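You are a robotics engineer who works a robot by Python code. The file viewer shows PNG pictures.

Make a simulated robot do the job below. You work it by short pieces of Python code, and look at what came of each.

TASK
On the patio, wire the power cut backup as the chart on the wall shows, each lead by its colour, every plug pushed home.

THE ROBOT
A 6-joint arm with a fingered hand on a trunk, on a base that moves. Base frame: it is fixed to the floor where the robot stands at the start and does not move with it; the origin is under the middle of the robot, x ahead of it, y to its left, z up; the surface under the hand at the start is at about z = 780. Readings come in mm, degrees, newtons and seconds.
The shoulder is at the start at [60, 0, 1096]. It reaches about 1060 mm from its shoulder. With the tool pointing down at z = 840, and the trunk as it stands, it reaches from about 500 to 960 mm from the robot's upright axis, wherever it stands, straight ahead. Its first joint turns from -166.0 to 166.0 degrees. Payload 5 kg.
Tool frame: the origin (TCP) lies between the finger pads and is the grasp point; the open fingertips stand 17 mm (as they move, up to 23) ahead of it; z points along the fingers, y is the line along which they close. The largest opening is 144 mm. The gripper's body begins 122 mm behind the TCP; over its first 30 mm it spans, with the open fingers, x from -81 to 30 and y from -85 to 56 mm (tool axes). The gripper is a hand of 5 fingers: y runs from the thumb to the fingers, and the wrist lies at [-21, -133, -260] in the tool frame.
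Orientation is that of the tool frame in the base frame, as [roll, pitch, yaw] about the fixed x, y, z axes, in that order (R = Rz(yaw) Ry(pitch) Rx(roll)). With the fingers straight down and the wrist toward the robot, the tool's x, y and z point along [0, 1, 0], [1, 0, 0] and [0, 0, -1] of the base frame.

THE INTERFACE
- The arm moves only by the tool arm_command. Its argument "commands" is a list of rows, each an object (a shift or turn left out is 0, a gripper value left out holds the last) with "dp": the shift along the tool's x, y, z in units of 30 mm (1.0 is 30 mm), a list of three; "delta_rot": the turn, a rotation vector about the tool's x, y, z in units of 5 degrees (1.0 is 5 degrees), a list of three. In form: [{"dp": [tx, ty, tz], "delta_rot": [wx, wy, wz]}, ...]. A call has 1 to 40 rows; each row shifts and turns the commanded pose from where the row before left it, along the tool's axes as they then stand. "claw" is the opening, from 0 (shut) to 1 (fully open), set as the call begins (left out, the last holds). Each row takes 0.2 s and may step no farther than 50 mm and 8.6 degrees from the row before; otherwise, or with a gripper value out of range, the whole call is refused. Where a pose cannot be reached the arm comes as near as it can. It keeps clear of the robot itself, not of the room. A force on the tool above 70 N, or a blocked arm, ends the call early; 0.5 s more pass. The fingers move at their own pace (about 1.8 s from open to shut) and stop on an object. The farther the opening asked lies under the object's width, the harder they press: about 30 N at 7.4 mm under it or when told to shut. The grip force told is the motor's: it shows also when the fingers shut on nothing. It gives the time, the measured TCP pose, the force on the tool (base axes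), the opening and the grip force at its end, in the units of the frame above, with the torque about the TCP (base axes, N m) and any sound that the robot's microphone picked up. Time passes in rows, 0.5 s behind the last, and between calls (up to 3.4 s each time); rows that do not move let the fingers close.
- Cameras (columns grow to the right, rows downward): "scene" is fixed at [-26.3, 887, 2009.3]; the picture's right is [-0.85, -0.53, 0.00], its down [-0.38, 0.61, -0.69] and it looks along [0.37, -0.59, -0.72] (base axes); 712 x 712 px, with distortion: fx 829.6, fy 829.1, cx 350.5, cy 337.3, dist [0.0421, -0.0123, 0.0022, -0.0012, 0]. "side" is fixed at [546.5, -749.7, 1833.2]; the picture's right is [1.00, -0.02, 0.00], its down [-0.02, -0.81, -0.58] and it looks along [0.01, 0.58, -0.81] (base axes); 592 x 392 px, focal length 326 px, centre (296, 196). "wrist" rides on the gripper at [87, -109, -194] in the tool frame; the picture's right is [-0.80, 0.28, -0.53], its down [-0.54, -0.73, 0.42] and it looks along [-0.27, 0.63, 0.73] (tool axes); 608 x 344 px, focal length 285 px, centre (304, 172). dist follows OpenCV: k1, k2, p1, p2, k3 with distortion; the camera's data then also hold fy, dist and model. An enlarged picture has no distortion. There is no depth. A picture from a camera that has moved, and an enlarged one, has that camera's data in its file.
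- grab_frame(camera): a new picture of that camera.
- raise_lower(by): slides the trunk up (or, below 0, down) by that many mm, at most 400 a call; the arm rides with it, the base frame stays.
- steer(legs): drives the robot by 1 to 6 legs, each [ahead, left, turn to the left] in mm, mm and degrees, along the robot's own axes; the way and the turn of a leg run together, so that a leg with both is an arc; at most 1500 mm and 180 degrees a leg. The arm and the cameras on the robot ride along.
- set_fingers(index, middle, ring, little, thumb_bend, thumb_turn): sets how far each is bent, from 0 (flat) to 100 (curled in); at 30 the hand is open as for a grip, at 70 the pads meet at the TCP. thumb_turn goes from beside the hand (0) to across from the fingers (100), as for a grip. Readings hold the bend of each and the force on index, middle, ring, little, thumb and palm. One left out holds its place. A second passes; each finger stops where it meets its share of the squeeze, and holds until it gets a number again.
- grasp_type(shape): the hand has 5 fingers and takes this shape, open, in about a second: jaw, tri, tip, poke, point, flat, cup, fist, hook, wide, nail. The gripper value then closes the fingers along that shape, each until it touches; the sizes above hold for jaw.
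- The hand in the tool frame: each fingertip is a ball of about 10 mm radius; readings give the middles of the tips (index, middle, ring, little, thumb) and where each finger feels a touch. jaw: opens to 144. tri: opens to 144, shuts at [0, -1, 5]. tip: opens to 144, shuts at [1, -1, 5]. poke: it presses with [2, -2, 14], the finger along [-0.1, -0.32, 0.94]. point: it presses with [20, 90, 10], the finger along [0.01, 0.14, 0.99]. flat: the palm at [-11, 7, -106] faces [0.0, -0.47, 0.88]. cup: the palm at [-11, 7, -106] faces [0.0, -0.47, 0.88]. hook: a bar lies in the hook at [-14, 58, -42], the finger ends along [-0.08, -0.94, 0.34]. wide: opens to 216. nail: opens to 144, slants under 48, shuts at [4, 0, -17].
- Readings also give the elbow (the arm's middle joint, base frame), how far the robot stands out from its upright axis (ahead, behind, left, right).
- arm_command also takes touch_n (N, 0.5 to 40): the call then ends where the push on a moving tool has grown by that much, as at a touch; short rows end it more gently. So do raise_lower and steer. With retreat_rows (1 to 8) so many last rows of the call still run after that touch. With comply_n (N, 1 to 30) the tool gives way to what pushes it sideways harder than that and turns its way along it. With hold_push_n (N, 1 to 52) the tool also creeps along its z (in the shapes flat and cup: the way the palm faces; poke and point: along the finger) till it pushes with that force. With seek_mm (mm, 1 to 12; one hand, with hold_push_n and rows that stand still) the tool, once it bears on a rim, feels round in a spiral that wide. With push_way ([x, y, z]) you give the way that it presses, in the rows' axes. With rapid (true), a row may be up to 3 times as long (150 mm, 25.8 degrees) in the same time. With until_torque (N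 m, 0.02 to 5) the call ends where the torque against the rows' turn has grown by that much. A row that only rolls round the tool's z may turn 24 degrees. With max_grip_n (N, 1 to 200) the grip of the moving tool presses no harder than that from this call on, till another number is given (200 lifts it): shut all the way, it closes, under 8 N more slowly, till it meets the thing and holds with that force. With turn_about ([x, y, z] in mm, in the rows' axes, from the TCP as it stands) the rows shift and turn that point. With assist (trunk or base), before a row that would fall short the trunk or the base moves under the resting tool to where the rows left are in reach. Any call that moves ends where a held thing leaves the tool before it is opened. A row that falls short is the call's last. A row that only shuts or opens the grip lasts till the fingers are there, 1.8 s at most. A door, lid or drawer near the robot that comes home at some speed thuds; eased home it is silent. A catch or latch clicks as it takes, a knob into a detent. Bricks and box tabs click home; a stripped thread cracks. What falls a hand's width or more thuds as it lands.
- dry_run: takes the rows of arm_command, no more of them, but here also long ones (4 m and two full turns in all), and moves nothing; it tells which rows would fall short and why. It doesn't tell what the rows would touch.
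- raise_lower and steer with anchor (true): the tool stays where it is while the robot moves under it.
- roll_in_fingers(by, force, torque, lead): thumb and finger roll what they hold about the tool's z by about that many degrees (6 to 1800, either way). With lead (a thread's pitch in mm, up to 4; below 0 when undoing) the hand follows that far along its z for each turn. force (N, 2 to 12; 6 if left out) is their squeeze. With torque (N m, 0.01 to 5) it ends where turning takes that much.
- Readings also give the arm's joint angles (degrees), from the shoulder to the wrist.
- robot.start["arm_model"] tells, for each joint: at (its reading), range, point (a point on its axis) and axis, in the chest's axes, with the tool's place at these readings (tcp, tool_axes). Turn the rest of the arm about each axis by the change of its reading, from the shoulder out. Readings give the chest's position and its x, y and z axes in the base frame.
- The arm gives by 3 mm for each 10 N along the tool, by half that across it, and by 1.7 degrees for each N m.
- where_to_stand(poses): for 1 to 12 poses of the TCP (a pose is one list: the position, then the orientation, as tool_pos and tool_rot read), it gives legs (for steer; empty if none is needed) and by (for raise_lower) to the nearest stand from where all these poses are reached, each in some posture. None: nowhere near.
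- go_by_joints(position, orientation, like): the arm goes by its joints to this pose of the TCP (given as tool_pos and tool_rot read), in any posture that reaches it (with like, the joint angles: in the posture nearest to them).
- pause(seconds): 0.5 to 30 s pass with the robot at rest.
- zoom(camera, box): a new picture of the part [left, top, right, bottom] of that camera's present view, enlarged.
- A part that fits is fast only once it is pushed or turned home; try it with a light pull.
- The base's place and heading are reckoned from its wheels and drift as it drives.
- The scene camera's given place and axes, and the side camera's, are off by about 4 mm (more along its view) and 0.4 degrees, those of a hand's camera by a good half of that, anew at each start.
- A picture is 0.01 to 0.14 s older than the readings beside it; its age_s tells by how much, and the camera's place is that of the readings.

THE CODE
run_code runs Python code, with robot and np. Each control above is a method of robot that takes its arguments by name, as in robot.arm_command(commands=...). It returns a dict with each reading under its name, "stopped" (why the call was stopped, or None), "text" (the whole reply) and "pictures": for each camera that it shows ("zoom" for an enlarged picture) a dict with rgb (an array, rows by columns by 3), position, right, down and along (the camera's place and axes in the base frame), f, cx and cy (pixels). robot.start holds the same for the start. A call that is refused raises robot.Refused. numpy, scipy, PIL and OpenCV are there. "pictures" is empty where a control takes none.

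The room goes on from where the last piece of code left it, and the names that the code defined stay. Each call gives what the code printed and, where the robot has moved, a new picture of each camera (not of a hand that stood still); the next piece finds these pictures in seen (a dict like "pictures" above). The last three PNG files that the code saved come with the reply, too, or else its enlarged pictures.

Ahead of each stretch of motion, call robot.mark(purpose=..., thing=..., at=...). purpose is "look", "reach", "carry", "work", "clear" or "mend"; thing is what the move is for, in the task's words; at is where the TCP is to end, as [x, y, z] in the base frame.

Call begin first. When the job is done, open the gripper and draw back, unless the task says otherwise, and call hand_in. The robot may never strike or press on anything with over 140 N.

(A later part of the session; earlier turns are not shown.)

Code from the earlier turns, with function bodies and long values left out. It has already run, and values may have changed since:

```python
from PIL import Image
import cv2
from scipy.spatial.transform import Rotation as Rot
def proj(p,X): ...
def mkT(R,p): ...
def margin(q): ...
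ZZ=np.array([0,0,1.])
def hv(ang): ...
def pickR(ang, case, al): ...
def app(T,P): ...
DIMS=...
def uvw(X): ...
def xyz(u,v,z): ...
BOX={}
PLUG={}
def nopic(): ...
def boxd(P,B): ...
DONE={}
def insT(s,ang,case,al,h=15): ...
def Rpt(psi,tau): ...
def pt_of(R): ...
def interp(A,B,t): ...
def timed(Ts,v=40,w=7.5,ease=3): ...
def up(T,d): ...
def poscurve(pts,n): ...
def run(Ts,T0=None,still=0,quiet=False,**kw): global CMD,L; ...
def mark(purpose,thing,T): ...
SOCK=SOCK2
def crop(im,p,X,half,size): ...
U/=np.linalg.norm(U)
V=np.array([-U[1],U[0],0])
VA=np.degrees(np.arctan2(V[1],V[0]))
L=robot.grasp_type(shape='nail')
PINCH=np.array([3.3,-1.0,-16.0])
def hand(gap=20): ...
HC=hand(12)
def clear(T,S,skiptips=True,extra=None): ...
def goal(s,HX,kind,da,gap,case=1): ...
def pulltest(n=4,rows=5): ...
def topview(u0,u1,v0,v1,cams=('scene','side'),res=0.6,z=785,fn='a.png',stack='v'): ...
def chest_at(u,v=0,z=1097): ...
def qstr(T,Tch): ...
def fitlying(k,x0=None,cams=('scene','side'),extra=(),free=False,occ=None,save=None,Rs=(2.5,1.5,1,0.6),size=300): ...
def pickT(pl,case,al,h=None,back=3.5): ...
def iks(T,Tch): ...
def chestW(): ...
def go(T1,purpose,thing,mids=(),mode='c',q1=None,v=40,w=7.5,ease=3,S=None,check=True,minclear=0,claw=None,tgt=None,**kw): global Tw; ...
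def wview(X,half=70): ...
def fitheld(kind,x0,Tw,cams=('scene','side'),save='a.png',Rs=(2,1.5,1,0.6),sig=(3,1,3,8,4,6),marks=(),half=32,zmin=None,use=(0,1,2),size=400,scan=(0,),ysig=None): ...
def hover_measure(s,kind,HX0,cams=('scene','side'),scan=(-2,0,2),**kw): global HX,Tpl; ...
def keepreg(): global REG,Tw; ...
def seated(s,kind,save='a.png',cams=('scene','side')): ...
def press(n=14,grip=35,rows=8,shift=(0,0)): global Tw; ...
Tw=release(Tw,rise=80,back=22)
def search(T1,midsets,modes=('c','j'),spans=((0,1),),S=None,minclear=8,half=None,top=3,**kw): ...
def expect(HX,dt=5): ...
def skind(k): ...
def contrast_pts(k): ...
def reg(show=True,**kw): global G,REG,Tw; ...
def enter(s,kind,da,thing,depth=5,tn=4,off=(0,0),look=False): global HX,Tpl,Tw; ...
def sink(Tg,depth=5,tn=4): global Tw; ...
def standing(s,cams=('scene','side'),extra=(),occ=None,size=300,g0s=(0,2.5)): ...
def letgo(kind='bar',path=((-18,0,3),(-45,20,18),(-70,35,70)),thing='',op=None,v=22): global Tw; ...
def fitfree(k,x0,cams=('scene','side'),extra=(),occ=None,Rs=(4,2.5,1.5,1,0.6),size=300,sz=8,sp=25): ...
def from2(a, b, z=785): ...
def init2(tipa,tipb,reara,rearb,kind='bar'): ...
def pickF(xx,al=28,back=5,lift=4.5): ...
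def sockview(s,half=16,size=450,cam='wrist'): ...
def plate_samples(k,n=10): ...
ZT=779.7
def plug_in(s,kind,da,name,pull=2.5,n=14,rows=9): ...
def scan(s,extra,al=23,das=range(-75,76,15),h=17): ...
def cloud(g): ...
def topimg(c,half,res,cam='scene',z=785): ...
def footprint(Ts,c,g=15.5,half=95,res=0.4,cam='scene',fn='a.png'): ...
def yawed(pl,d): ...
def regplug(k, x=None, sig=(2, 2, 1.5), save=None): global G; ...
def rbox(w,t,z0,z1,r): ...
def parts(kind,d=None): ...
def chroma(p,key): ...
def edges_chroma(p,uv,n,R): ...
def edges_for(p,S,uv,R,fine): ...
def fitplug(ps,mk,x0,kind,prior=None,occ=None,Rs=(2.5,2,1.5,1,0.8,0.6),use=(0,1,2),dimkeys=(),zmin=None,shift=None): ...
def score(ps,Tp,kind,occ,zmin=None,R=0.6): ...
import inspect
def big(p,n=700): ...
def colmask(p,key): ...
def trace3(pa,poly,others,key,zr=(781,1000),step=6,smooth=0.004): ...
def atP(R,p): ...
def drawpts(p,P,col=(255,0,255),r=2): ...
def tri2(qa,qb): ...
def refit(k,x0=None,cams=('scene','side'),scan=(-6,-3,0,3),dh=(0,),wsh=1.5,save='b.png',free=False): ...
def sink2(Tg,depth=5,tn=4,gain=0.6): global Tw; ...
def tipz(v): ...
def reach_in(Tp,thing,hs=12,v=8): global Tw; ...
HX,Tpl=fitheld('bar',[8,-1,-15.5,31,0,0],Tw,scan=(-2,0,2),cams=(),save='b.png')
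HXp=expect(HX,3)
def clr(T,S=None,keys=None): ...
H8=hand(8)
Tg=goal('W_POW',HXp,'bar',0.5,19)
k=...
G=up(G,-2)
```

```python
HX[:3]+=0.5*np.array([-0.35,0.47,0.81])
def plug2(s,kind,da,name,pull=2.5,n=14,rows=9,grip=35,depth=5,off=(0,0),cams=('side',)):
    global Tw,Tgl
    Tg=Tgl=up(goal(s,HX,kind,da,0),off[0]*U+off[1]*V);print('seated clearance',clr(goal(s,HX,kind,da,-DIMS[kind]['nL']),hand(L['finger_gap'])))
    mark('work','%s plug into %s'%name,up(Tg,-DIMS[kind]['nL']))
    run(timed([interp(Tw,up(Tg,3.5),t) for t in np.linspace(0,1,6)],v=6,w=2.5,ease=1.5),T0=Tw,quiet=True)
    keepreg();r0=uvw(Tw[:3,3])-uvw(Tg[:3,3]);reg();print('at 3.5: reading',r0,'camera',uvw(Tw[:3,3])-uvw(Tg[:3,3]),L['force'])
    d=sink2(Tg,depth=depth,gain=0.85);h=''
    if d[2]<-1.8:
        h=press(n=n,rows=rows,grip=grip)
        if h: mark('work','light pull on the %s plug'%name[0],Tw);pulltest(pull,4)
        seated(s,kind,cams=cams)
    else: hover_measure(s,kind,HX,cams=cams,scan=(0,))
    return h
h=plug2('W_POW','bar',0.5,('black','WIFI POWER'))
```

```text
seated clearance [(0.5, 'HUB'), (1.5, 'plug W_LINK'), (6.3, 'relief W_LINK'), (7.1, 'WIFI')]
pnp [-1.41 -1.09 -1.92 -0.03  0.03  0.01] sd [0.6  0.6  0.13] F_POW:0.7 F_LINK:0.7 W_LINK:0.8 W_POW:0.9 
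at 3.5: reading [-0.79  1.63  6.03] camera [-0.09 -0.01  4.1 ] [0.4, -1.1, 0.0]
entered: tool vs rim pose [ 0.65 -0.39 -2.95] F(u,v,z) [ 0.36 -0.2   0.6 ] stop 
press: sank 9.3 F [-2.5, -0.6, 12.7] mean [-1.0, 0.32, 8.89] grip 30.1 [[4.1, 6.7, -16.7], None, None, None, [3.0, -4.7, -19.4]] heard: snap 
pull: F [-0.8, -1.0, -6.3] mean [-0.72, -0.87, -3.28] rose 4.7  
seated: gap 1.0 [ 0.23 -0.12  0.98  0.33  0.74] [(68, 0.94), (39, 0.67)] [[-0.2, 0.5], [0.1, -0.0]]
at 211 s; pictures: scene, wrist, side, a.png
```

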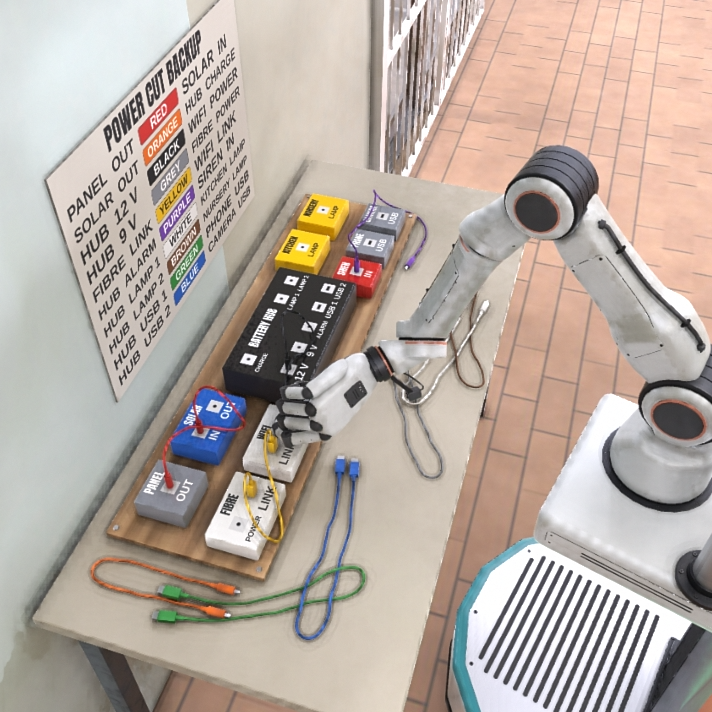

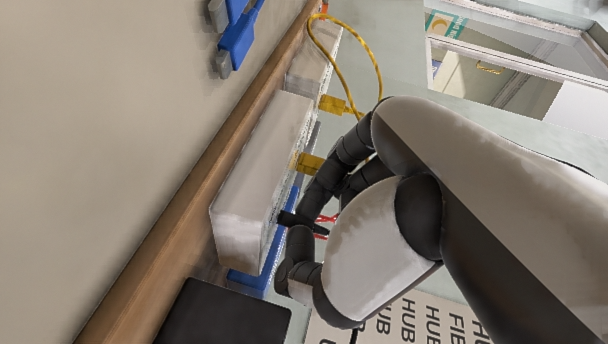

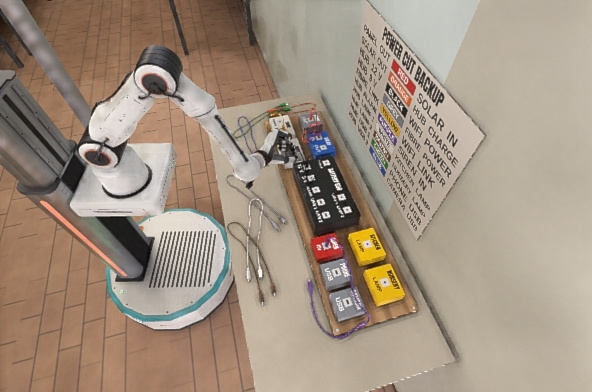

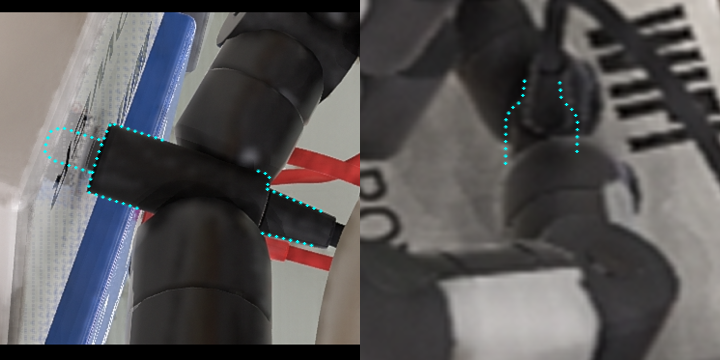

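```python
DONE['W_POW']='bk1'
topview(-60,600,250,560,res=0.5,cams=('scene','side'))
```

```text
at 211 s; pictures: a.png
```

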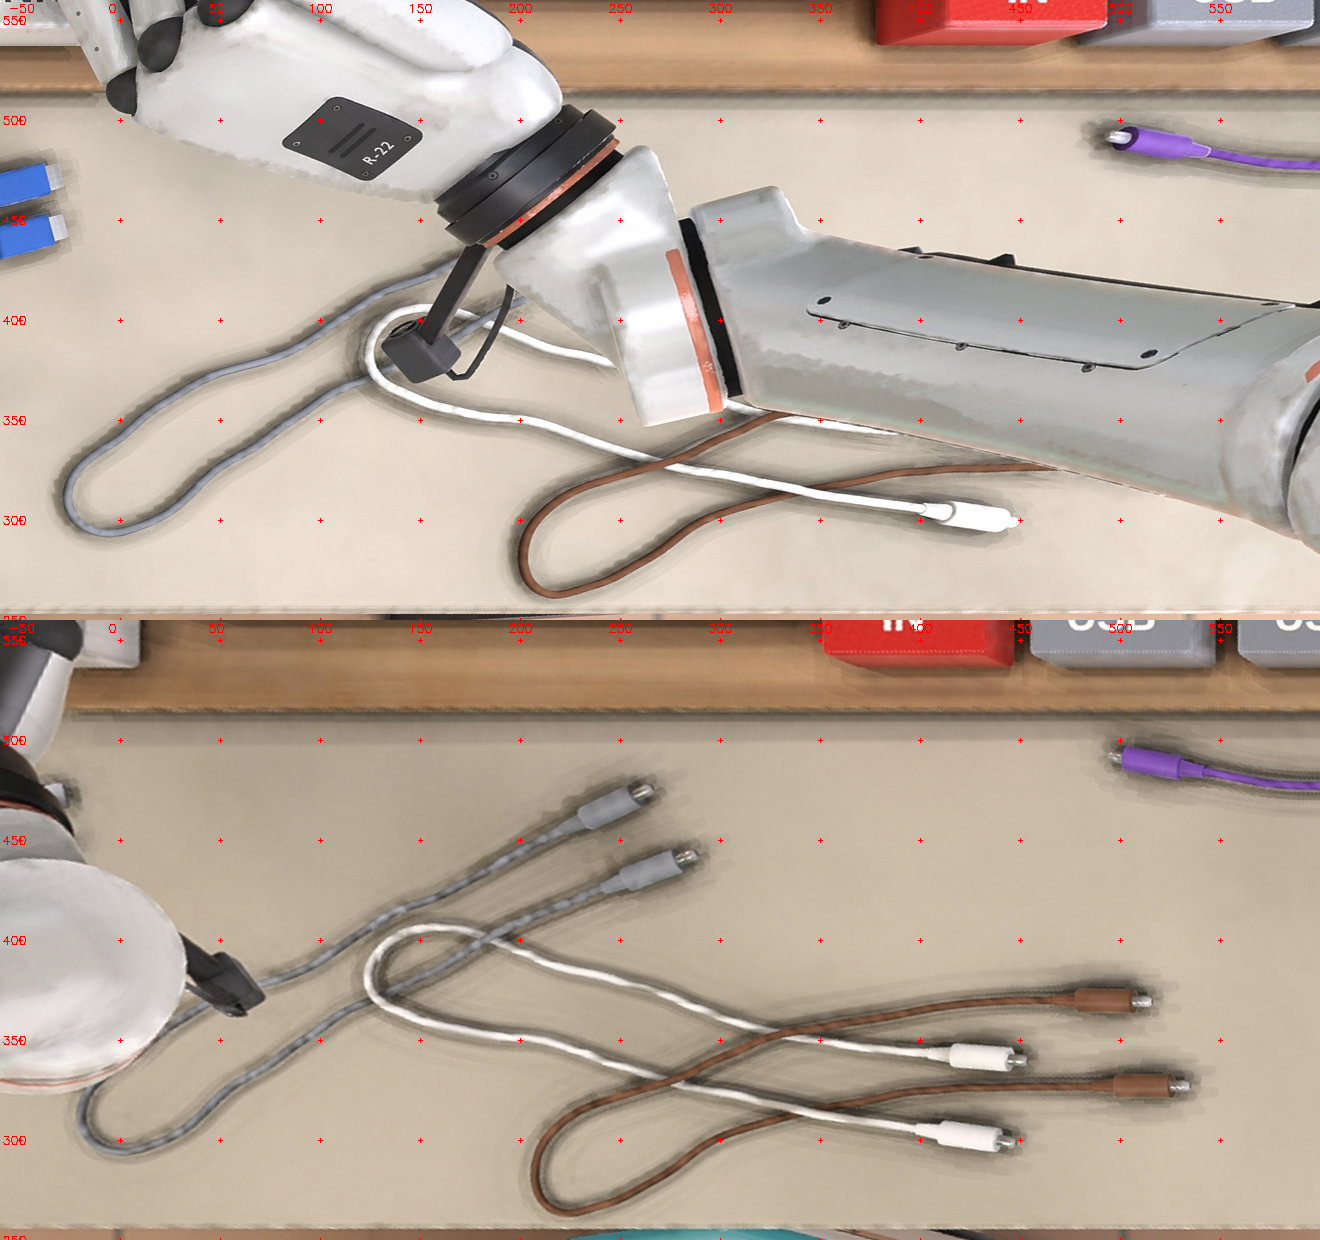

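```python
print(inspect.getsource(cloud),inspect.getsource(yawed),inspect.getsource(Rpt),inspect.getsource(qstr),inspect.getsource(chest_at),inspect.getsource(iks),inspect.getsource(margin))
T=pickT([0,0,785,0],1,28,back=0)
for g in(8,15.5,20):
    Q=app(T,cloud(g));m=np.abs(Q[:,0])<16;yy=np.arange(-76,64,4)
    print(g,' '.join('%d:%.0f'%(y,(Q[m&(np.abs(-Q[:,1]-y)<2),2]-ZT).min(initial=99)) for y in yy))
for k_ in('gy1','gy2','wh1','wh2','br1','br2'):
    CUR='br' if k_[:2]=='br' else None
    xx,im=fitlying(k_,cams=('side',),Rs=(3,2,1,0.6));print(uvw(PLUG[k_][:3]))
CUR=None;nopic()
```

```text
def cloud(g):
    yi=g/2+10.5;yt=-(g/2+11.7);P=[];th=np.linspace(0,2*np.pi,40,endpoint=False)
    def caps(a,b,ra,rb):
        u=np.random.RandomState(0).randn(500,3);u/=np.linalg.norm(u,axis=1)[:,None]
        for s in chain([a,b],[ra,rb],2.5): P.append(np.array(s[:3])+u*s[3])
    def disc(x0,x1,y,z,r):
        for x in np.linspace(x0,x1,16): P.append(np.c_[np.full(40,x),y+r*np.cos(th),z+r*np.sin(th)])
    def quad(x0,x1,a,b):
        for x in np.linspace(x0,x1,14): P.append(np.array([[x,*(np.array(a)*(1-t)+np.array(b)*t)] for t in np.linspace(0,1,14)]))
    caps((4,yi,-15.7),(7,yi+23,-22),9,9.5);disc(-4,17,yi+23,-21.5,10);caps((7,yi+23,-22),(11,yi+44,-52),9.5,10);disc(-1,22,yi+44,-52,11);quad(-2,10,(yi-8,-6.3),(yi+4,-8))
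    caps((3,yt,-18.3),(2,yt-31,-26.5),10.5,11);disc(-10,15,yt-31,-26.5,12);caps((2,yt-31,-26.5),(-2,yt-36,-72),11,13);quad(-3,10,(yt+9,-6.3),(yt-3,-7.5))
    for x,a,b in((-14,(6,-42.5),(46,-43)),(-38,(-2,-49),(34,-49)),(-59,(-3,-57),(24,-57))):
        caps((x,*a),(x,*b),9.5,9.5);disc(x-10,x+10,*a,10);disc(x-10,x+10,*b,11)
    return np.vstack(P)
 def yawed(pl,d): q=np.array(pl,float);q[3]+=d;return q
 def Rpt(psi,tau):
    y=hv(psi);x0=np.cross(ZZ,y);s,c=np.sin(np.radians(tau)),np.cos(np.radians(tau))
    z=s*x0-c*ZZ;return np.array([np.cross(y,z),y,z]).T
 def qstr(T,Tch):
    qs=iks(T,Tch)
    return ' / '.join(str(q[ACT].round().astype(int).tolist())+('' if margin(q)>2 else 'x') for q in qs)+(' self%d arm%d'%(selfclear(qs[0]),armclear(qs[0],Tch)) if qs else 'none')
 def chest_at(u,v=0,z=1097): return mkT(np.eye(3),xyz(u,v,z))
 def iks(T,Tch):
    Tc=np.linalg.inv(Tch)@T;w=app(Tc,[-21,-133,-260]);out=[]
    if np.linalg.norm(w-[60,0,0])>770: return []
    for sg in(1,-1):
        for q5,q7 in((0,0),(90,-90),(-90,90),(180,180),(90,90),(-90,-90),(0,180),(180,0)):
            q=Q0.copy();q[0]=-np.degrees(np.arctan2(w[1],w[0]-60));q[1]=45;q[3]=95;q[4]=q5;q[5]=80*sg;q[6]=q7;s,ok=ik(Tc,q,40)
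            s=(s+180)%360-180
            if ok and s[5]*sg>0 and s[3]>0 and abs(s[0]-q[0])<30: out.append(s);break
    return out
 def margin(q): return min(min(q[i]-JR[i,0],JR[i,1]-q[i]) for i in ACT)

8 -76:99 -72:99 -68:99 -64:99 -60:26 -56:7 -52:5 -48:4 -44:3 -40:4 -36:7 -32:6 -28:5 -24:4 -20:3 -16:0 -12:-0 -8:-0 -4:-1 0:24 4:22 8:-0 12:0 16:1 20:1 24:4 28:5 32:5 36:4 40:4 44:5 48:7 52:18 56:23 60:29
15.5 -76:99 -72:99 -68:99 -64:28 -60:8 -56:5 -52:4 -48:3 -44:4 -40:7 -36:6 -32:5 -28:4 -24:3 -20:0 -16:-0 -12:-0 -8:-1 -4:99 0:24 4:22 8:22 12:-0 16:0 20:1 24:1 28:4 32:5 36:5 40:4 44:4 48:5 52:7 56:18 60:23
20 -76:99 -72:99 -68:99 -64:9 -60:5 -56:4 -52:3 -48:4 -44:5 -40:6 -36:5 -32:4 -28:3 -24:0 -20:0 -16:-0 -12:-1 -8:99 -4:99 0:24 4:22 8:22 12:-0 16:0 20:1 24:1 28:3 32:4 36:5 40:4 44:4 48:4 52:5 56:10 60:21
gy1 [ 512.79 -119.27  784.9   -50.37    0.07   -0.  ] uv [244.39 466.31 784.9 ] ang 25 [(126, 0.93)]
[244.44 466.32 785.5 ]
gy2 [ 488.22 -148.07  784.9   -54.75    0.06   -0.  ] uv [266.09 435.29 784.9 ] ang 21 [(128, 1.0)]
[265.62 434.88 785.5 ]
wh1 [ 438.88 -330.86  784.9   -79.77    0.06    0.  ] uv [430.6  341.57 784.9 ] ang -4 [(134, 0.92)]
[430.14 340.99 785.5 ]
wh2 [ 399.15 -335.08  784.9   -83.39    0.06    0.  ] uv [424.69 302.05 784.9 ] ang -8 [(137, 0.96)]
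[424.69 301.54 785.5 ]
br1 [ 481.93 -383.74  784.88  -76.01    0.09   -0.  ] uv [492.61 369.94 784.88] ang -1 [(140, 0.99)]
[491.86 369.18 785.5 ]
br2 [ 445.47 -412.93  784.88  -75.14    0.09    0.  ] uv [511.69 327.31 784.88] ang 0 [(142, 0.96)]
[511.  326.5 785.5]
at 211 s; pictures: n.png
```

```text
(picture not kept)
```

```python
D0=list(DONE)
print('-- LAMP2 first');scan('LAMP2',D0,al=24,h=19)
scan('KITCHEN',D0+['LAMP2'],al=24,h=19)
scan('LAMP1',D0+['LAMP2','KITCHEN'],al=24,h=19)
scan('NURSERY',D0+['LAMP2','KITCHEN','LAMP1'],al=24,h=19)
scan('KITCHEN',D0+['LAMP2','NURSERY','LAMP1'],al=24,h=19)
scan('9V',D0+['LAMP2','KITCHEN','LAMP1'],al=24,h=19)
scan('F_POW',D0,al=24,h=19)
scan('ALARM',D0+['LAMP2','KITCHEN','LAMP1','9V'],al=24,h=19)
scan('CHARGE',D0+['LAMP2','KITCHEN','LAMP1','9V','ALARM'],al=24,h=19)
scan('CHARGE',D0,al=24,h=19)
scan('SOL_OUT',D0,al=24,h=19)
def pickposes(bu,bv):
    Tch=chest_at(bu,bv)
    for k_ in('gy1','gy2','wh1','wh2','br1','br2'): print('  ',k_,qstr(pickT(PLUG[k_],1,27,back=5),Tch))
    for s_,da in(('LAMP2',0),('LAMP1',-20),('KITCHEN',-35),('NURSERY',-50),('9V',20),('F_POW',-35),('ALARM',20)): print('  ',s_,qstr(insT(s_,VA+da,1,24,h=19),Tch))
for b in((0,-100),(150,-100),(250,-100)): print(b);pickposes(*b)
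```

```text
-- LAMP2 first
   LAMP2 -75:8(HUB) -60:8(HUB) -45:8(HUB) -30:8(HUB) -15:8(HUB) 0:8(HUB) 15:8(HUB) 30:8(HUB) 45:8(HUB) 60:8(HUB) 75:8(HUB)
 KITCHEN -75:-18(HUB) -60:7(LAMP2) -45:8(KITCHE) -30:8(SIREN) -15:7(SIREN) 0:8(KITCHE) 15:-4(CAMERA) 30:-4(CAMERA) 45:8(KITCHE) 60:9(KITCHE) 75:1(WALL)
   LAMP1 -75:8(HUB) -60:8(HUB) -45:8(HUB) -30:8(HUB) -15:3(LAMP2) 0:-9(LAMP2) 15:-14(LAMP2) 30:-15(LAMP2) 45:-7(LAMP2) 60:3(LAMP2) 75:7(LAMP2)
 NURSERY -75:-4(SIREN) -60:6(PHONE) -45:8(NURSER) -30:8(NURSER) -15:8(NURSER) 0:8(NURSER) 15:8(NURSER) 30:8(NURSER) 45:8(NURSER) 60:9(NURSER) 75:1(WALL)
 KITCHEN -75:-18(HUB) -60:7(LAMP2) -45:8(KITCHE) -30:8(SIREN) -15:7(SIREN) 0:8(KITCHE) 15:-4(CAMERA) 30:-4(CAMERA) 45:8(KITCHE) 60:9(KITCHE) 75:1(WALL)
      9V -75:8(HUB) -60:8(12V) -45:-2(12V) -30:-14(12V) -15:-10(12V) 0:-1(12V) 15:7(12V) 30:8(HUB) 45:5(HUB) 60:8(HUB) 75:3(HUB)
   F_POW -75:8(FIBRE) -60:8(FIBRE) -45:9(FIBRE) -30:11(FIBRE) -15:3(F_LINK) 0:-9(F_LINK) 15:-13(F_LINK) 30:-16(F_LINK) 45:-9(F_LINK) 60:-11(W_POW) 75:-4(WIFI)
   ALARM -75:-6(12V) -60:-1(12V) -45:-2(9V) -30:-14(9V) -15:-10(9V) 0:-0(9V) 15:8(9V) 30:8(HUB) 45:8(HUB) 60:3(SIREN) 75:8(HUB)
  CHARGE -75:6(12V) -60:-4(12V) -45:-13(12V) -30:-8(12V) -15:3(9V) 0:-6(9V) 15:-3(9V) 30:-8(HUB) 45:-14(12V) 60:-24(LAMP2) 75:-5(9V)
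  CHARGE -75:6(12V) -60:-4(12V) -45:-13(12V) -30:-8(12V) -15:4(12V) 0:7(12V) 15:3(12V) 30:-8(HUB) 45:-14(12V) 60:-11(12V) 75:-1(HUB)
 SOL_OUT -75:-4(FIBRE) -60:5(FIBRE) -45:-4(SOL_IN) -30:-14(SOL_IN) -15:-10(SOL_IN) 0:2(SOL_IN) 15:-10(HUB) 30:-34(HUB) 45:-34(HUB) 60:-34(HUB) 75:1(WALL)
(0, -100)
   gy1 [-10, 49, 94, -64, 82, 162] / [-10, 49, 94, 162, -82, 29]x self113 arm93
   gy2 [-7, 47, 97, -64, 81, 164] / [-7, 47, 97, 162, -81, 30]x self111 arm98
   wh1 [14, 52, 88, -63, 88, 161] / [14, 52, 88, 168, -88, 32]x self110 arm109
   wh2 [16, 49, 93, -61, 86, 164] / [16, 49, 93, 169, -86, 34]x self107 arm125
   br1 [17, 57, 76, -67, 89, 152] / [17, 57, 76, 166, -89, 25]x self118 arm101
   br2 [21, 54, 84, -67, 83, 155] / [21, 54, 84, 160, -83, 23] self120 arm125
   LAMP2 [25, 62, 67, 58, 83, 135] / [25, 62, 67, -75, -83, 3] self125 arm129
   LAMP1 [16, 48, 95, 96, 60, 125] / [16, 48, 95, -52, -60, -23] self145 arm130
   KITCHEN [25, 62, 71, 96, 51, 138] / [25, 62, 71, -57, -51, -15] self146 arm110
   NURSERY [29, 73, 50, 97, 38, 153] / [29, 73, 50, -63, -38, -7] self137 arm106
   9V [18, 51, 89, 49, 92, 118] / [18, 51, 89, -77, -92, -7] self113 arm123
   F_POW [-50, 42, 116, -159, 62, 75] / [-50, 42, 116, 54, -62, -72] self144 arm133
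   ALARM [23, 55, 81, 42, 97, 120] / [23, 55, 81, -78, -97, -1] self107 arm130
(150, -100)
   gy1 [-25, 50, 92, -58, 89, 166] / [-25, 50, 92, 175, -89, 39]x self101 arm93
   gy2 [-22, 47, 97, -56, 87, 170] / [-22, 47, 97, 175, -87, 41]x self99 arm98
   wh1 [0, 46, 100, -54, 87, 172]x / [0, 46, 100, 176, -87, 43]x self97 arm109
   wh2 [2, 43, 106, -52, 84, 176]x / [2, 43, 106, 177, -84, 45]x self94 arm125
   br1 [5, 49, 93, -60, 88, 165] / [5, 49, 93, 172, -87, 36]x self104 arm101
   br2 [8, 46, 101, -61, 82, 168] / [8, 45, 101, 166, -82, 35]x self106 arm125
   LAMP2 [14, 51, 90, 75, 72, 127] / [14, 51, 90, -65, -72, -13] self134 arm129
   LAMP1 [2, 42, 108, 117, 56, 113] / [1, 42, 108, -33, -56, -37] self148 arm130
   KITCHEN [13, 52, 93, 119, 50, 119] / [13, 52, 93, -34, -50, -35] self153 arm110
   NURSERY [19, 58, 81, 129, 40, 122] / [19, 58, 81, -30, -40, -38] self151 arm106
   9V [4, 44, 104, 66, 80, 116] / [4, 44, 104, -68, -80, -18] self125 arm123
   F_POW [-63, 51, 96, -137, 58, 60] / [-63, 51, 96, 74, -58, -89] self149 arm133
   ALARM [10, 46, 99, 59, 85, 117] / [10, 46, 99, -72, -84, -14] self120 arm130
(250, -100)
   gy1 [-34, 53, 86, -54, 97, 167] / [-34, 53, 86, -176, -97, 46]x self93 arm93
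   gy2 [-32, 49, 92, -52, 94, 171]x / [-32, 49, 92, -176, -94, 47]x self91 arm98
   wh1 [-10, 44, 104, -48, 88, 178]x / [-10, 44, 104, -176, -88, 49]x self88 arm109
   wh2 [-10, 41, 110, -45, 85, -178]x / [-10, 41, 110, -175, -85, 51]x self86 arm125
   br1 [-5, 47, 98, -54, 88, 172]x / [-5, 47, 98, 178, -88, 43]x self96 arm101
   br2 [-2, 43, 107, -55, 82, 175]x / [-2, 43, 107, 172, -82, 42]x self98 arm125
   LAMP2 [4, 46, 99, 87, 67, 122] / [4, 46, 99, -56, -67, -21] self139 arm129
   LAMP1 [-10, 40, 111, 133, 54, 106] / [-10, 40, 111, -18, -54, -45] self150 arm130
   KITCHEN [4, 48, 101, 135, 51, 109] / [4, 48, 101, -19, -51, -45] self153 arm110
   NURSERY [10, 52, 93, 146, 43, 108] / [10, 52, 93, -12, -43, -50] self155 arm106
   9V [-7, 42, 109, 79, 74, 116] / [-7, 42, 109, -59, -74, -23] self132 arm123
   F_POW [-69, 60, 77, -123, 57, 46] / [-69, 60, 77, 88, -57, -103] self151 arm133
   ALARM [0, 43, 106, 72, 77, 116] / [0, 43, 106, -64, -77, -20] self128 arm130
at 211 s; pictures: none, as the robot has not moved
```

```python
PLUG['gy1']=np.array([512.79,-119.27,784.9,-50.37]);PLUG['gy2']=np.array([488.0,-147.9,784.9,-54.75])
def rolled(pl,al,phi,back=5,g=15.5,dh=0,lat=0):
    # pick pose with the thumb side raised by phi, lowest point on the table
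    a=hv(pl[3]);R=pickR(pl[3],1,al);R=Rot.from_rotvec(a*np.radians(phi)).as_matrix()@R
    if R[2,1]*phi>0: R=Rot.from_rotvec(-2*a*np.radians(phi)).as_matrix()@R
    y=R[:,1].copy();y[2]=0;y/=np.linalg.norm(y)
    T=mkT(R,np.array([pl[0],pl[1],ZT+11])-back*a+lat*y-R@PINCH);return up(T,ZT-0.5+dh-app(T,cloud(g))[:,2].min())
def plugdist(T,pl,g=15.5,kind='bar'):
    Q=app(T,cloud(g));a=hv(pl[3]);d=Q-np.array([pl[0],pl[1],ZT+DIMS[kind]['t']/2]);s=d@a;r=d-s[:,None]*a
    out=[]
    for s0,s1,rad in((-13.7,13.7,None),(-29,-13.7,3.6),(13.7,23,2.8)):
        e=np.maximum(np.maximum(s0-s,s-s1),0)
        if rad is None and kind!='bar':
            n=np.cross(ZZ,a);q=np.c_[np.abs(r@n)-8,np.abs(r[:,2])-DIMS[kind]['t']/2];rr=np.linalg.norm(np.maximum(q,0),axis=1)+np.minimum(q.max(1),0)
        else: rr=np.linalg.norm(r,axis=1)-(rad or 5.9)
        out.append(np.where(e>0,np.hypot(e,np.maximum(rr,0)),rr).min())
    return round(min(out),1)
Tch=chestW()
for al in(10,18,27):
    for phi in(6,8):
        T=rolled(PLUG['gy2'],al,phi,back=2,lat=1);print(al,phi,'h %.1f'%(app(T,PINCH)[2]-ZT),'twin',plugdist(T,PLUG['gy1']),plugdist(T,PLUG['gy1'],8),'own',plugdist(T,PLUG['gy2']),qstr(T,Tch).split('/')[0],
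          [qstr(rolled([*xyz(240,358,785)[:3],hd+VA-90],al,phi),Tch).split('/')[0] for hd in(20,10)])
nopic()
```

```text
10 6 h 11.1 twin -0.9 -0.1 own 3.1 [1, 43, 96, -49, 77, 143]  ['[0, 34, 112, -47, 69, 151] ', '[1, 37, 109, -43, 74, 153] ']
10 8 h 11.4 twin 0.7 1.4 own 3.5 [1, 42, 97, -47, 74, 144]  ['[0, 33, 114, -46, 66, 151] ', '[1, 35, 110, -42, 71, 154] ']
18 6 h 11.5 twin -0.8 0.0 own 3.3 [-2, 43, 99, -54, 74, 155]  ['[-4, 34, 115, -53, 67, 164] ', '[-3, 37, 111, -49, 72, 165] ']
18 8 h 12.0 twin 0.9 1.6 own 3.5 [-2, 41, 101, -53, 71, 156]  ['[-3, 33, 117, -52, 64, 165] ', '[-2, 35, 112, -48, 69, 166] ']
27 6 h 11.7 twin -1.1 -1.1 own 3.2 [-5, 43, 102, -61, 72, 169]  ['[-7, 35, 118, -60, 66, 178]x ', '[-6, 38, 112, -55, 72, 178]x ']
27 8 h 12.7 twin 1.1 1.2 own 3.5 [-5, 42, 104, -60, 70, 170]x  ['[-7, 34, 119, -60, 64, 180]x ', '[-6, 37, 114, -55, 70, 180]x ']
at 211 s; pictures: n.png
```

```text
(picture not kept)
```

```python
Tp=rolled(PLUG['gy2'],10,8,back=2,lat=1);Th=up(Tp,24)
letgo('bar',path=((-12,0,2),(-28,0,10)),thing='black plug in WIFI POWER',v=14,op=14)
Image.fromarray(np.hstack([standing(s_) for s_ in('W_POW',)])).save('b.png')
k=search(Th,[[xyz(10,500,890),xyz(150,450,900)],[xyz(10,500,900),xyz(150,450,930)],[xyz(10,505,885),xyz(140,480,880)],[xyz(20,510,920),xyz(170,500,950)]],spans=((0,1),),S=hand(15),minclear=8,lift=(0,0,0),pre=(0,0,15),half=1,top=4)
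```

```text
t214.3 pinch[528.  162.8 860.9] psi/tau[105.2 -64.9] F[0.4, -0.4, 0.3] Tq[-0.01, 0.02, 0.03] gap14.1 grip0.3 ff[0.0, 0.0, 0.0, 0.0, 0.0] tips[[3.7, 17.8, -15.6], [3.7, -17.7, -18.1]] q[  1  36 127 -42 -74 -36] err[-3.2  8.8  4.7] [0.  0.2 0.1]  {"joints allow a turn about the tool's z of": [260.0, -70.0]}
W_POW gap 1.4 lean [-0.5  2.6] [(70, 0.9), (77, 1.0)]
6009 mids 2 j  {'ok': True, 'q': [1, 39, 98, -48, 77, 142], 'marg': 11, 'jump': 4, 'clear': (6.3, 'HUB', (2, -50, -26)), 'arm': 146, 'selfc': 122, 'rot': 269, 'jt': 442, 'mid': (36.5, 'HUB')}
6019 mids 0 j  {'ok': True, 'q': [1, 39, 98, -48, 77, 142], 'marg': 10, 'jump': 4, 'clear': (6.3, 'HUB', (2, -50, -26)), 'arm': 146, 'selfc': 122, 'rot': 268, 'jt': 454, 'mid': (40.1, 'relief W_POW')}
6024 mids 3 j  {'ok': True, 'q': [1, 39, 98, -48, 77, 142], 'marg': 10, 'jump': 5, 'clear': (6.3, 'HUB', (2, -50, -26)), 'arm': 146, 'selfc': 122, 'rot': 265, 'jt': 457, 'mid': (39.6, 'relief W_POW')}
6036 mids 1 j  {'ok': True, 'q': [1, 39, 98, -48, 77, 142], 'marg': 9, 'jump': 5, 'clear': (6.3, 'HUB', (2, -50, -26)), 'arm': 146, 'selfc': 122, 'rot': 267, 'jt': 465, 'mid': (40.6, 'relief W_POW')}
-16,553,857 ψ105 τ-64 e1 | -3,515,880 ψ88 τ-48 e8 | 28,500,884 ψ57 τ-24 e11 | 87,490,882 ψ8 τ0 e2 | 141,479,879 ψ-39 τ8 e-9 | 206,457,865 ψ-92 τ7 e-14 | 254,437,843 ψ-131 τ7 e-10 | 264,433,815 ψ-144 τ10 e-7
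at 214 s; pictures: scene, wrist, side, b.png
```

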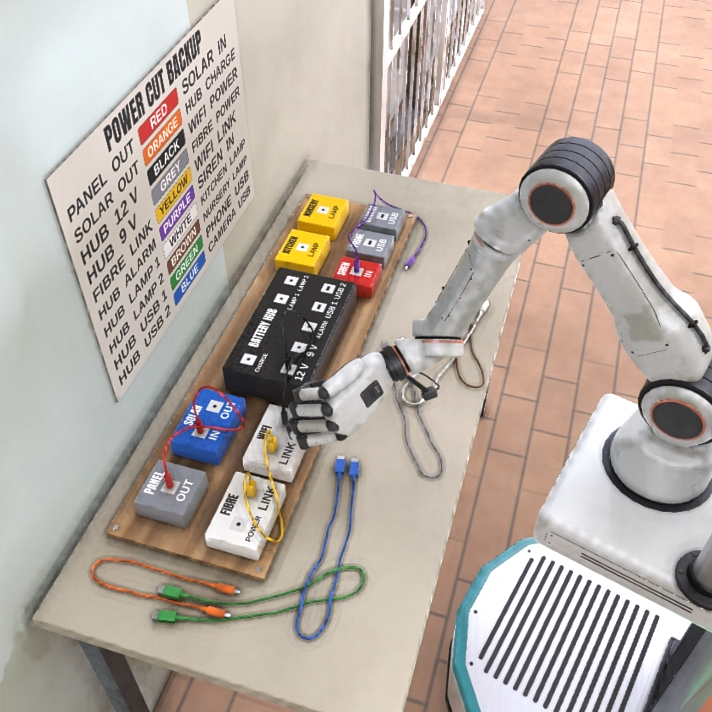

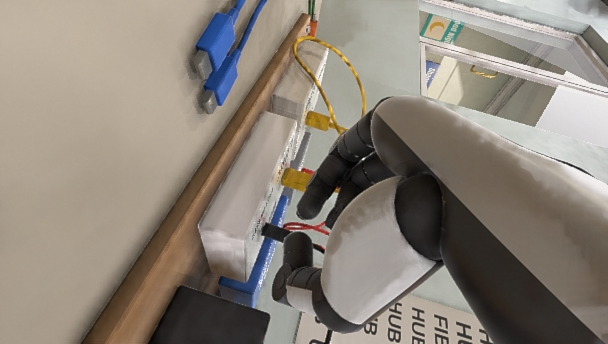

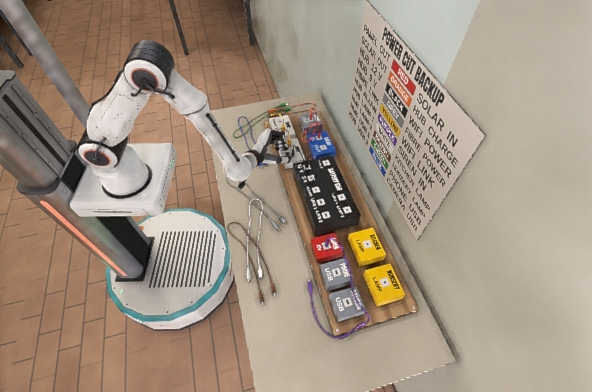

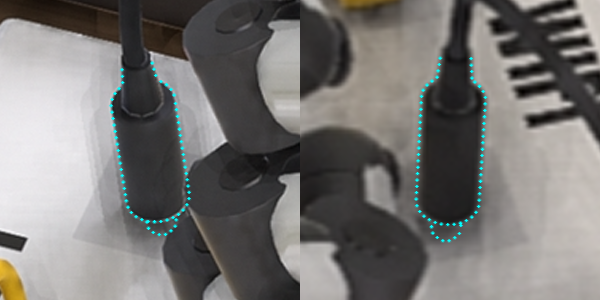

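```python
reg()
ims=[];ims2=[]
for s_,c_ in(('W_POW',None),('W_LINK','ye'),('F_LINK','ye'),('12V',None)):
    CUR=c_;ims.append(standing(s_,size=240))
CUR=None
for s_ in('W_POW','W_LINK','F_LINK'):
    p=wview(SOCK[s_]+8*ZZ,40);im=p['rgb'].copy()
    for h_ in(0,):
        for du,dv in((-13,-13),(13,-13),(13,13),(-13,13),(0,0)):
            q=proj(p,SOCK[s_]+du*U+dv*V+h_*ZZ);cv2.drawMarker(im,(int(q[0]),int(q[1])),(255,0,255),0,5,1)
    ims2.append(crop(im,p,SOCK[s_]+8*ZZ,24,480))
Image.fromarray(np.vstack([np.hstack(ims[:2]),np.hstack(ims[2:])])).save('a.png');Image.fromarray(np.hstack(ims2)).save('b.png')
```

```text
pnp [ 0.05  0.55 -0.02  0.07  0.08  0.02] sd [0.74 0.62 0.15] F_LINK:0.7 W_LINK:0.8 W_POW:0.8 
W_POW gap 1.4 lean [-0.5  2.5] [(71, 0.92), (78, 1.0)]
W_LINK gap -0.2 lean [-1.4  1.2] [(64, 1.0), (75, 1.0)]
F_LINK gap -0.3 lean [1.6 1.6] [(65, 0.94), (76, 0.92)]
12V gap 0.6 lean [1.1 2. ] [(70, 0.86), (63, 0.57)]
at 214 s; pictures: a.png, b.png
```

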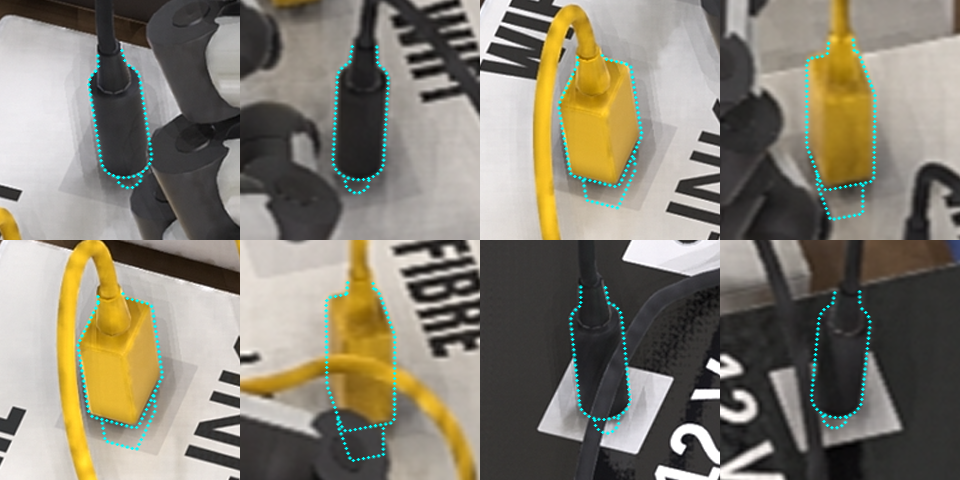

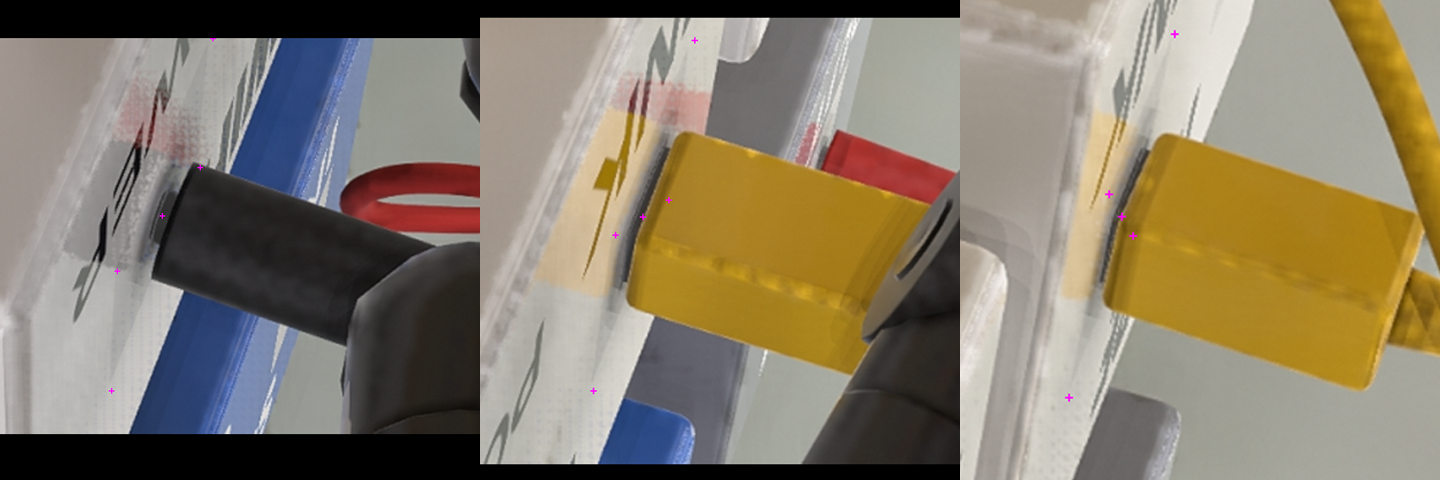

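```python
Tg=goal('W_POW',HX,'bar',0.5,-9+1.5)
mark('mend','black plug in WIFI POWER, press home again',Tg)
h_=Tg[:3,2].copy();h_[2]=0;h_/=np.linalg.norm(h_)
Tt=timed([Tw,up(Tg,-h_*13+2*ZZ),up(Tg,-h_*6+0.5*ZZ),Tg],v=9,ease=2);run(Tt,T0=Tw,quiet=True);reg();print(uvw(Tw[:3,3])-uvw(Tg[:3,3]),L['force'],L.get('touch'))
T1=Tw.copy();T1[:2,3]=Tg[:2,3]
run([T1]*2,T0=Tw,claw=0,max_grip_n=30);keepreg()
h=press(n=14,rows=6);seated('W_POW','bar',cams=('side',))
p=wview(SOCK['W_POW']+8*ZZ,40);Image.fromarray(crop(p['rgb'],p,SOCK['W_POW']+8*ZZ,24,480)).save('b.png')
```

```text
pnp: no plates in view
[ 1.26 -0.37 -1.86] [-0.9, -0.6, 0.1] None
t216.5 pinch[554.8 171.7 849. ] psi/tau[105.3 -65. ] F[0.9, 2.9, 2.2] Tq[0.05, 0.05, -0.02] gap7.9 grip30.5 ff[20.3, 0.0, 0.1, 0.1, 18.6] tips[[7.6, 13.0, -17.4], [3.4, -13.8, -18.3]] q[  0  40 122 -42 -72 -35] err[-3.3  8.6  4.8] [ 0.  -0.1  0.1]  {'touch': [[6.4, 6.2, -17.3], None, None, None, [3.9, -5.1, -18.9]], "joints allow a turn about the tool's z of": [260.0, -70.0]}
press: sank 3.4 F [-1.4, 0.5, 14.2] mean [-0.79, 0.23, 10.05] grip 30.1 [[3.8, 6.4, -18.2], None, None, None, [2.9, -4.7, -19.3]] heard:  
seated: gap 1.1 [-0.13  0.07  1.11  1.28  0.46] [(68, 0.4), (42, 0.55)] [[0.1, -0.5], [-0.0, -0.0]]
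at 218 s; pictures: scene, wrist, side, a.png, b.png
```

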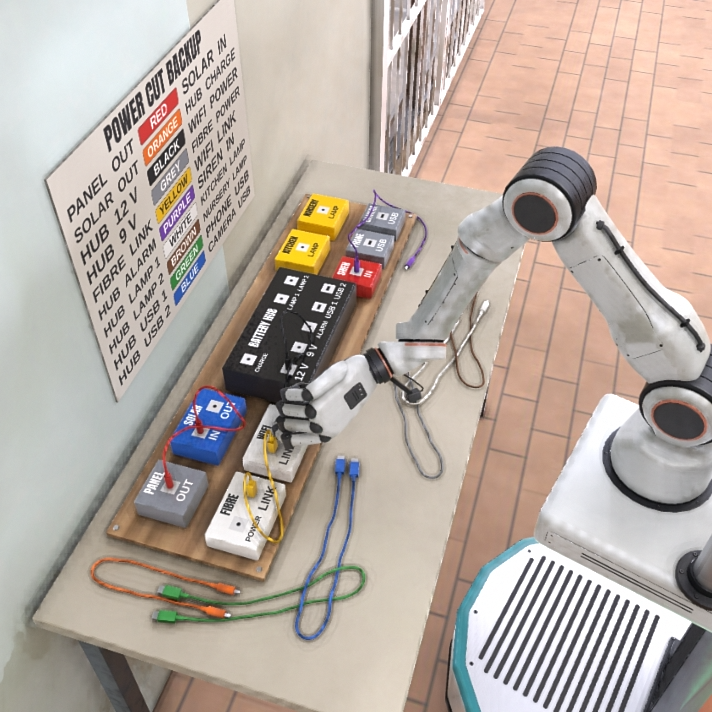

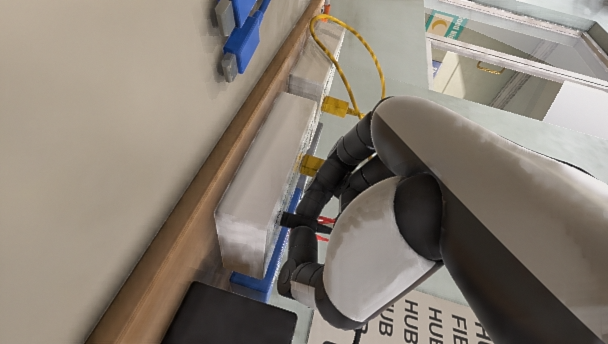

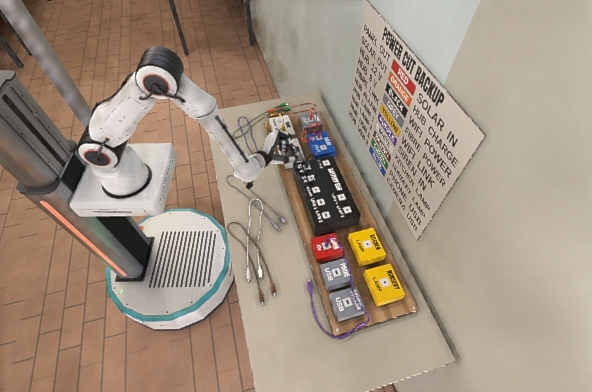

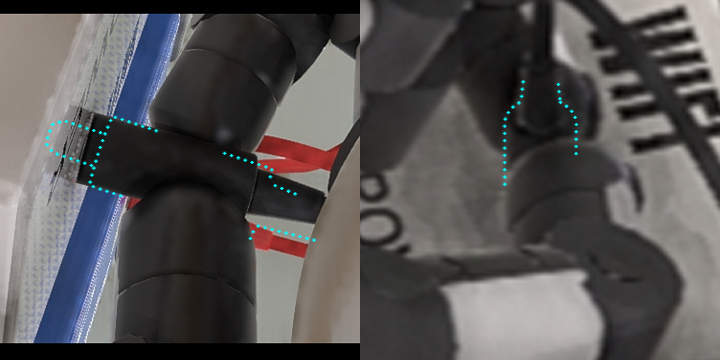

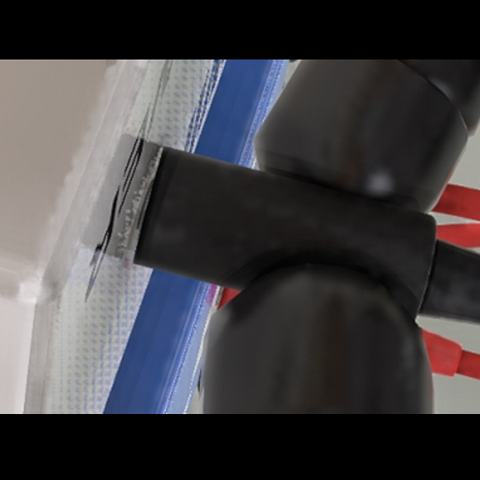

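```python
def letgo2(kind='bar',path=((-12,0,3),(-28,0,10)),thing='',op=None,v=14,unload=None):
    global Tw
    T=Tw.copy();h=T[:3,2].copy();h[2]=0;h/=np.linalg.norm(h);y=np.cross(ZZ,h)*np.sign(T[:3,1]@np.cross(ZZ,h))
    un=max(0,L['force'][2]-4)/4.5 if unload is None else unload;T1=up(T,un)
    ss,P,s=poscurve([np.zeros(3)]+[a*h+b*y+c*ZZ for a,b,c in path],40);Ts=timed([up(T1,p) for p in P],v=v,ease=3)
    mark('clear',thing,Ts[-1]);run([T1]*2+Ts,T0=T,claw=(op or(16 if kind=='bar' else 21))/144);keepreg()
def gapview(ss,fn='b.png',half=20,size=400):
    ims=[]
    for s_ in ss:
        p=wview(SOCK[s_]+8*ZZ,40);ims.append(crop(p['rgb'],p,SOCK[s_]+8*ZZ,half,size))
    Image.fromarray(np.hstack(ims)).save(fn)
letgo2('bar',path=((-12,0,2),(-28,0,9)),thing='black plug in WIFI POWER',op=14)
reg();Image.fromarray(standing('W_POW')).save('a.png');gapview(['W_POW','W_LINK','F_LINK'],half=24,size=480)
```

```text
t219.8 pinch[527.9 164.2 851.1] psi/tau[105.3 -64.9] F[0.6, 0.9, -0.5] Tq[0.0, 0.0, -0.01] gap13.9 grip0.1 ff[0.1, 0.0, 0.0, 0.1, 0.0] tips[[5.9, 17.2, -15.8], [3.7, -16.5, -17.3]] q[  1  37 126 -41 -74 -37] err[-3.2  7.8 -1.1] [-0.2 -0.1  0.1]  {"joints allow a turn about the tool's z of": [260.0, -80.0]}
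pnp [ 0.64  0.53  0.37 -0.01 -0.2  -0.03] sd [1.85 1.55 0.25] W_POW:0.9 
W_POW gap -0.2 lean [-2.1  0.5] [(60, 0.95), (70, 1.0)]
at 220 s; pictures: scene, wrist, side, a.png, b.png
```

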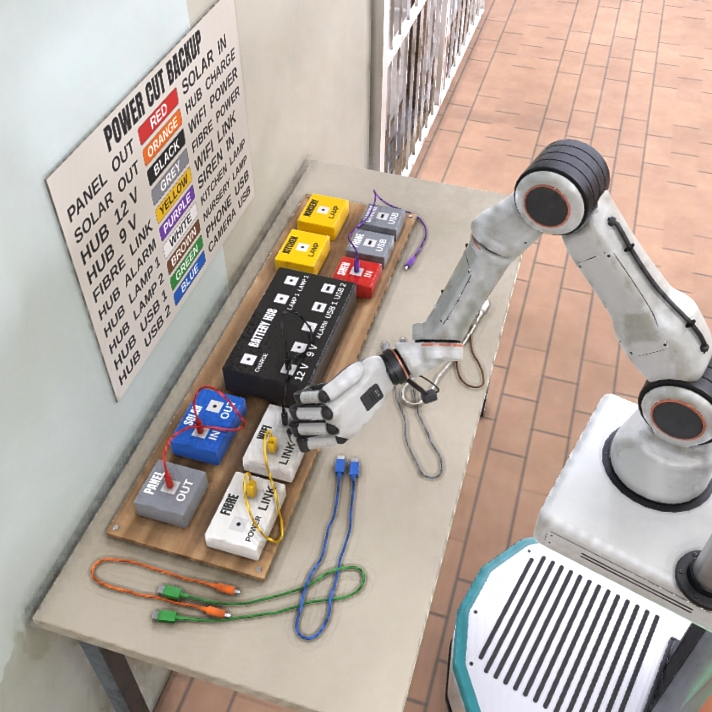

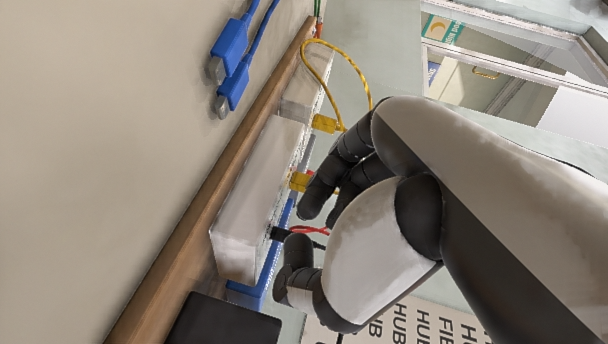

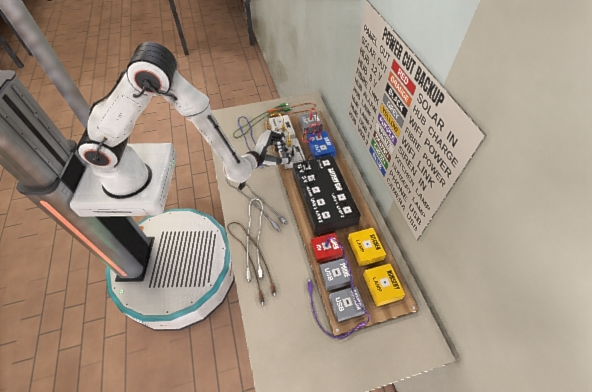

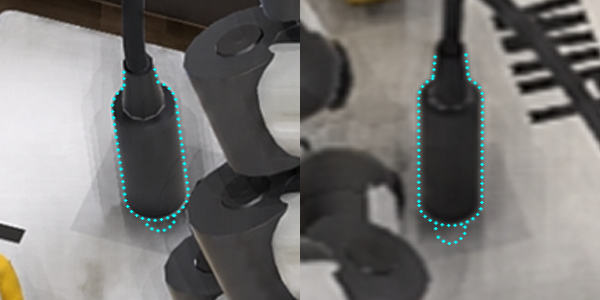

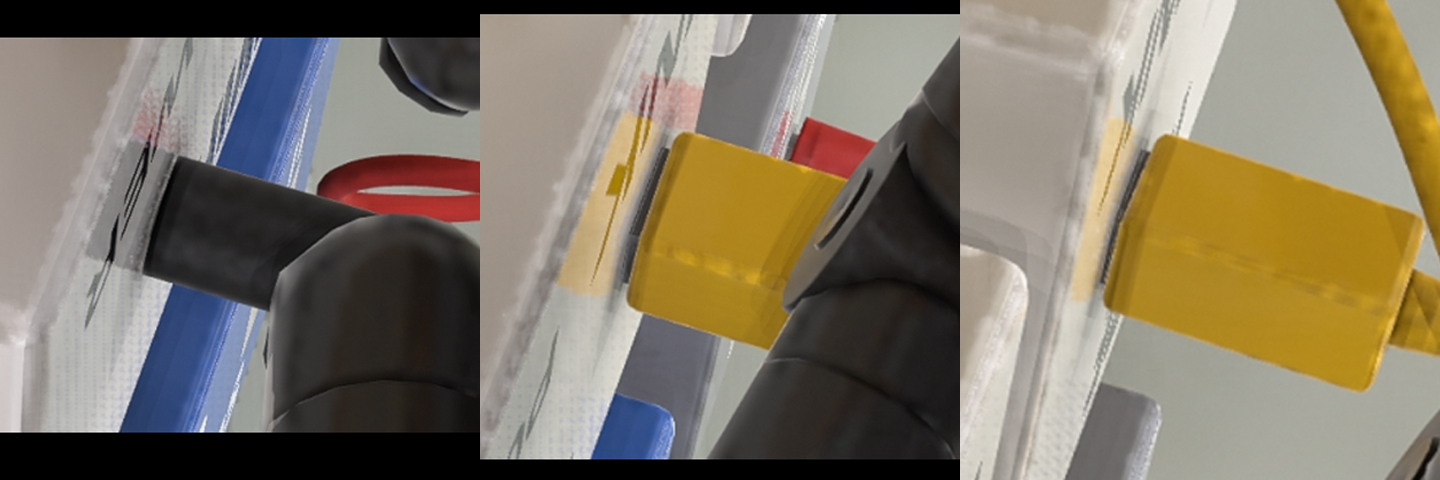

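```python
def toppose(s,da,tau=-65,dz=0):
    R=Rpt(VA+90+da,tau);return atP(R,SOCK[s]+(28+8+dz)*ZZ)
Tq=toppose('W_LINK',0);print(clr(Tq,hand(7)),qstr(Tq,chestW()))
p0=app(Tw,PINCH);ss,P,s_=poscurve([p0,xyz(-32,545,866),xyz(-66,550,878),xyz(-80,568,875),xyz(-80,581,869)],40)
Ts=[atP(interp(Tw,Tq,t)[:3,:3],p) for t,p in zip(ss,P)]
print([clr(T,hand(7))[0] for T in Ts[::4]])
```

```text
[(-1.0, 'plug W_LINK'), (-1.0, 'relief W_POW'), (-0.5, 'relief W_LINK'), (2.6, 'plug W_POW')] [-9, 35, 125, 109, 67, 104] / [-9, 35, 125, -34, -67, -39] self138 arm154
[(9.8, 'HUB'), (16.7, 'plug W_POW'), (20.6, 'plug W_POW'), (21.6, 'relief W_POW'), (22.1, 'relief W_POW'), (19.2, 'relief W_LINK'), (16.6, 'relief W_LINK'), (10.0, 'relief W_LINK'), (4.5, 'relief W_LINK'), (0.4, 'relief W_LINK')]
at 220 s; pictures: none, as the robot has not moved
```

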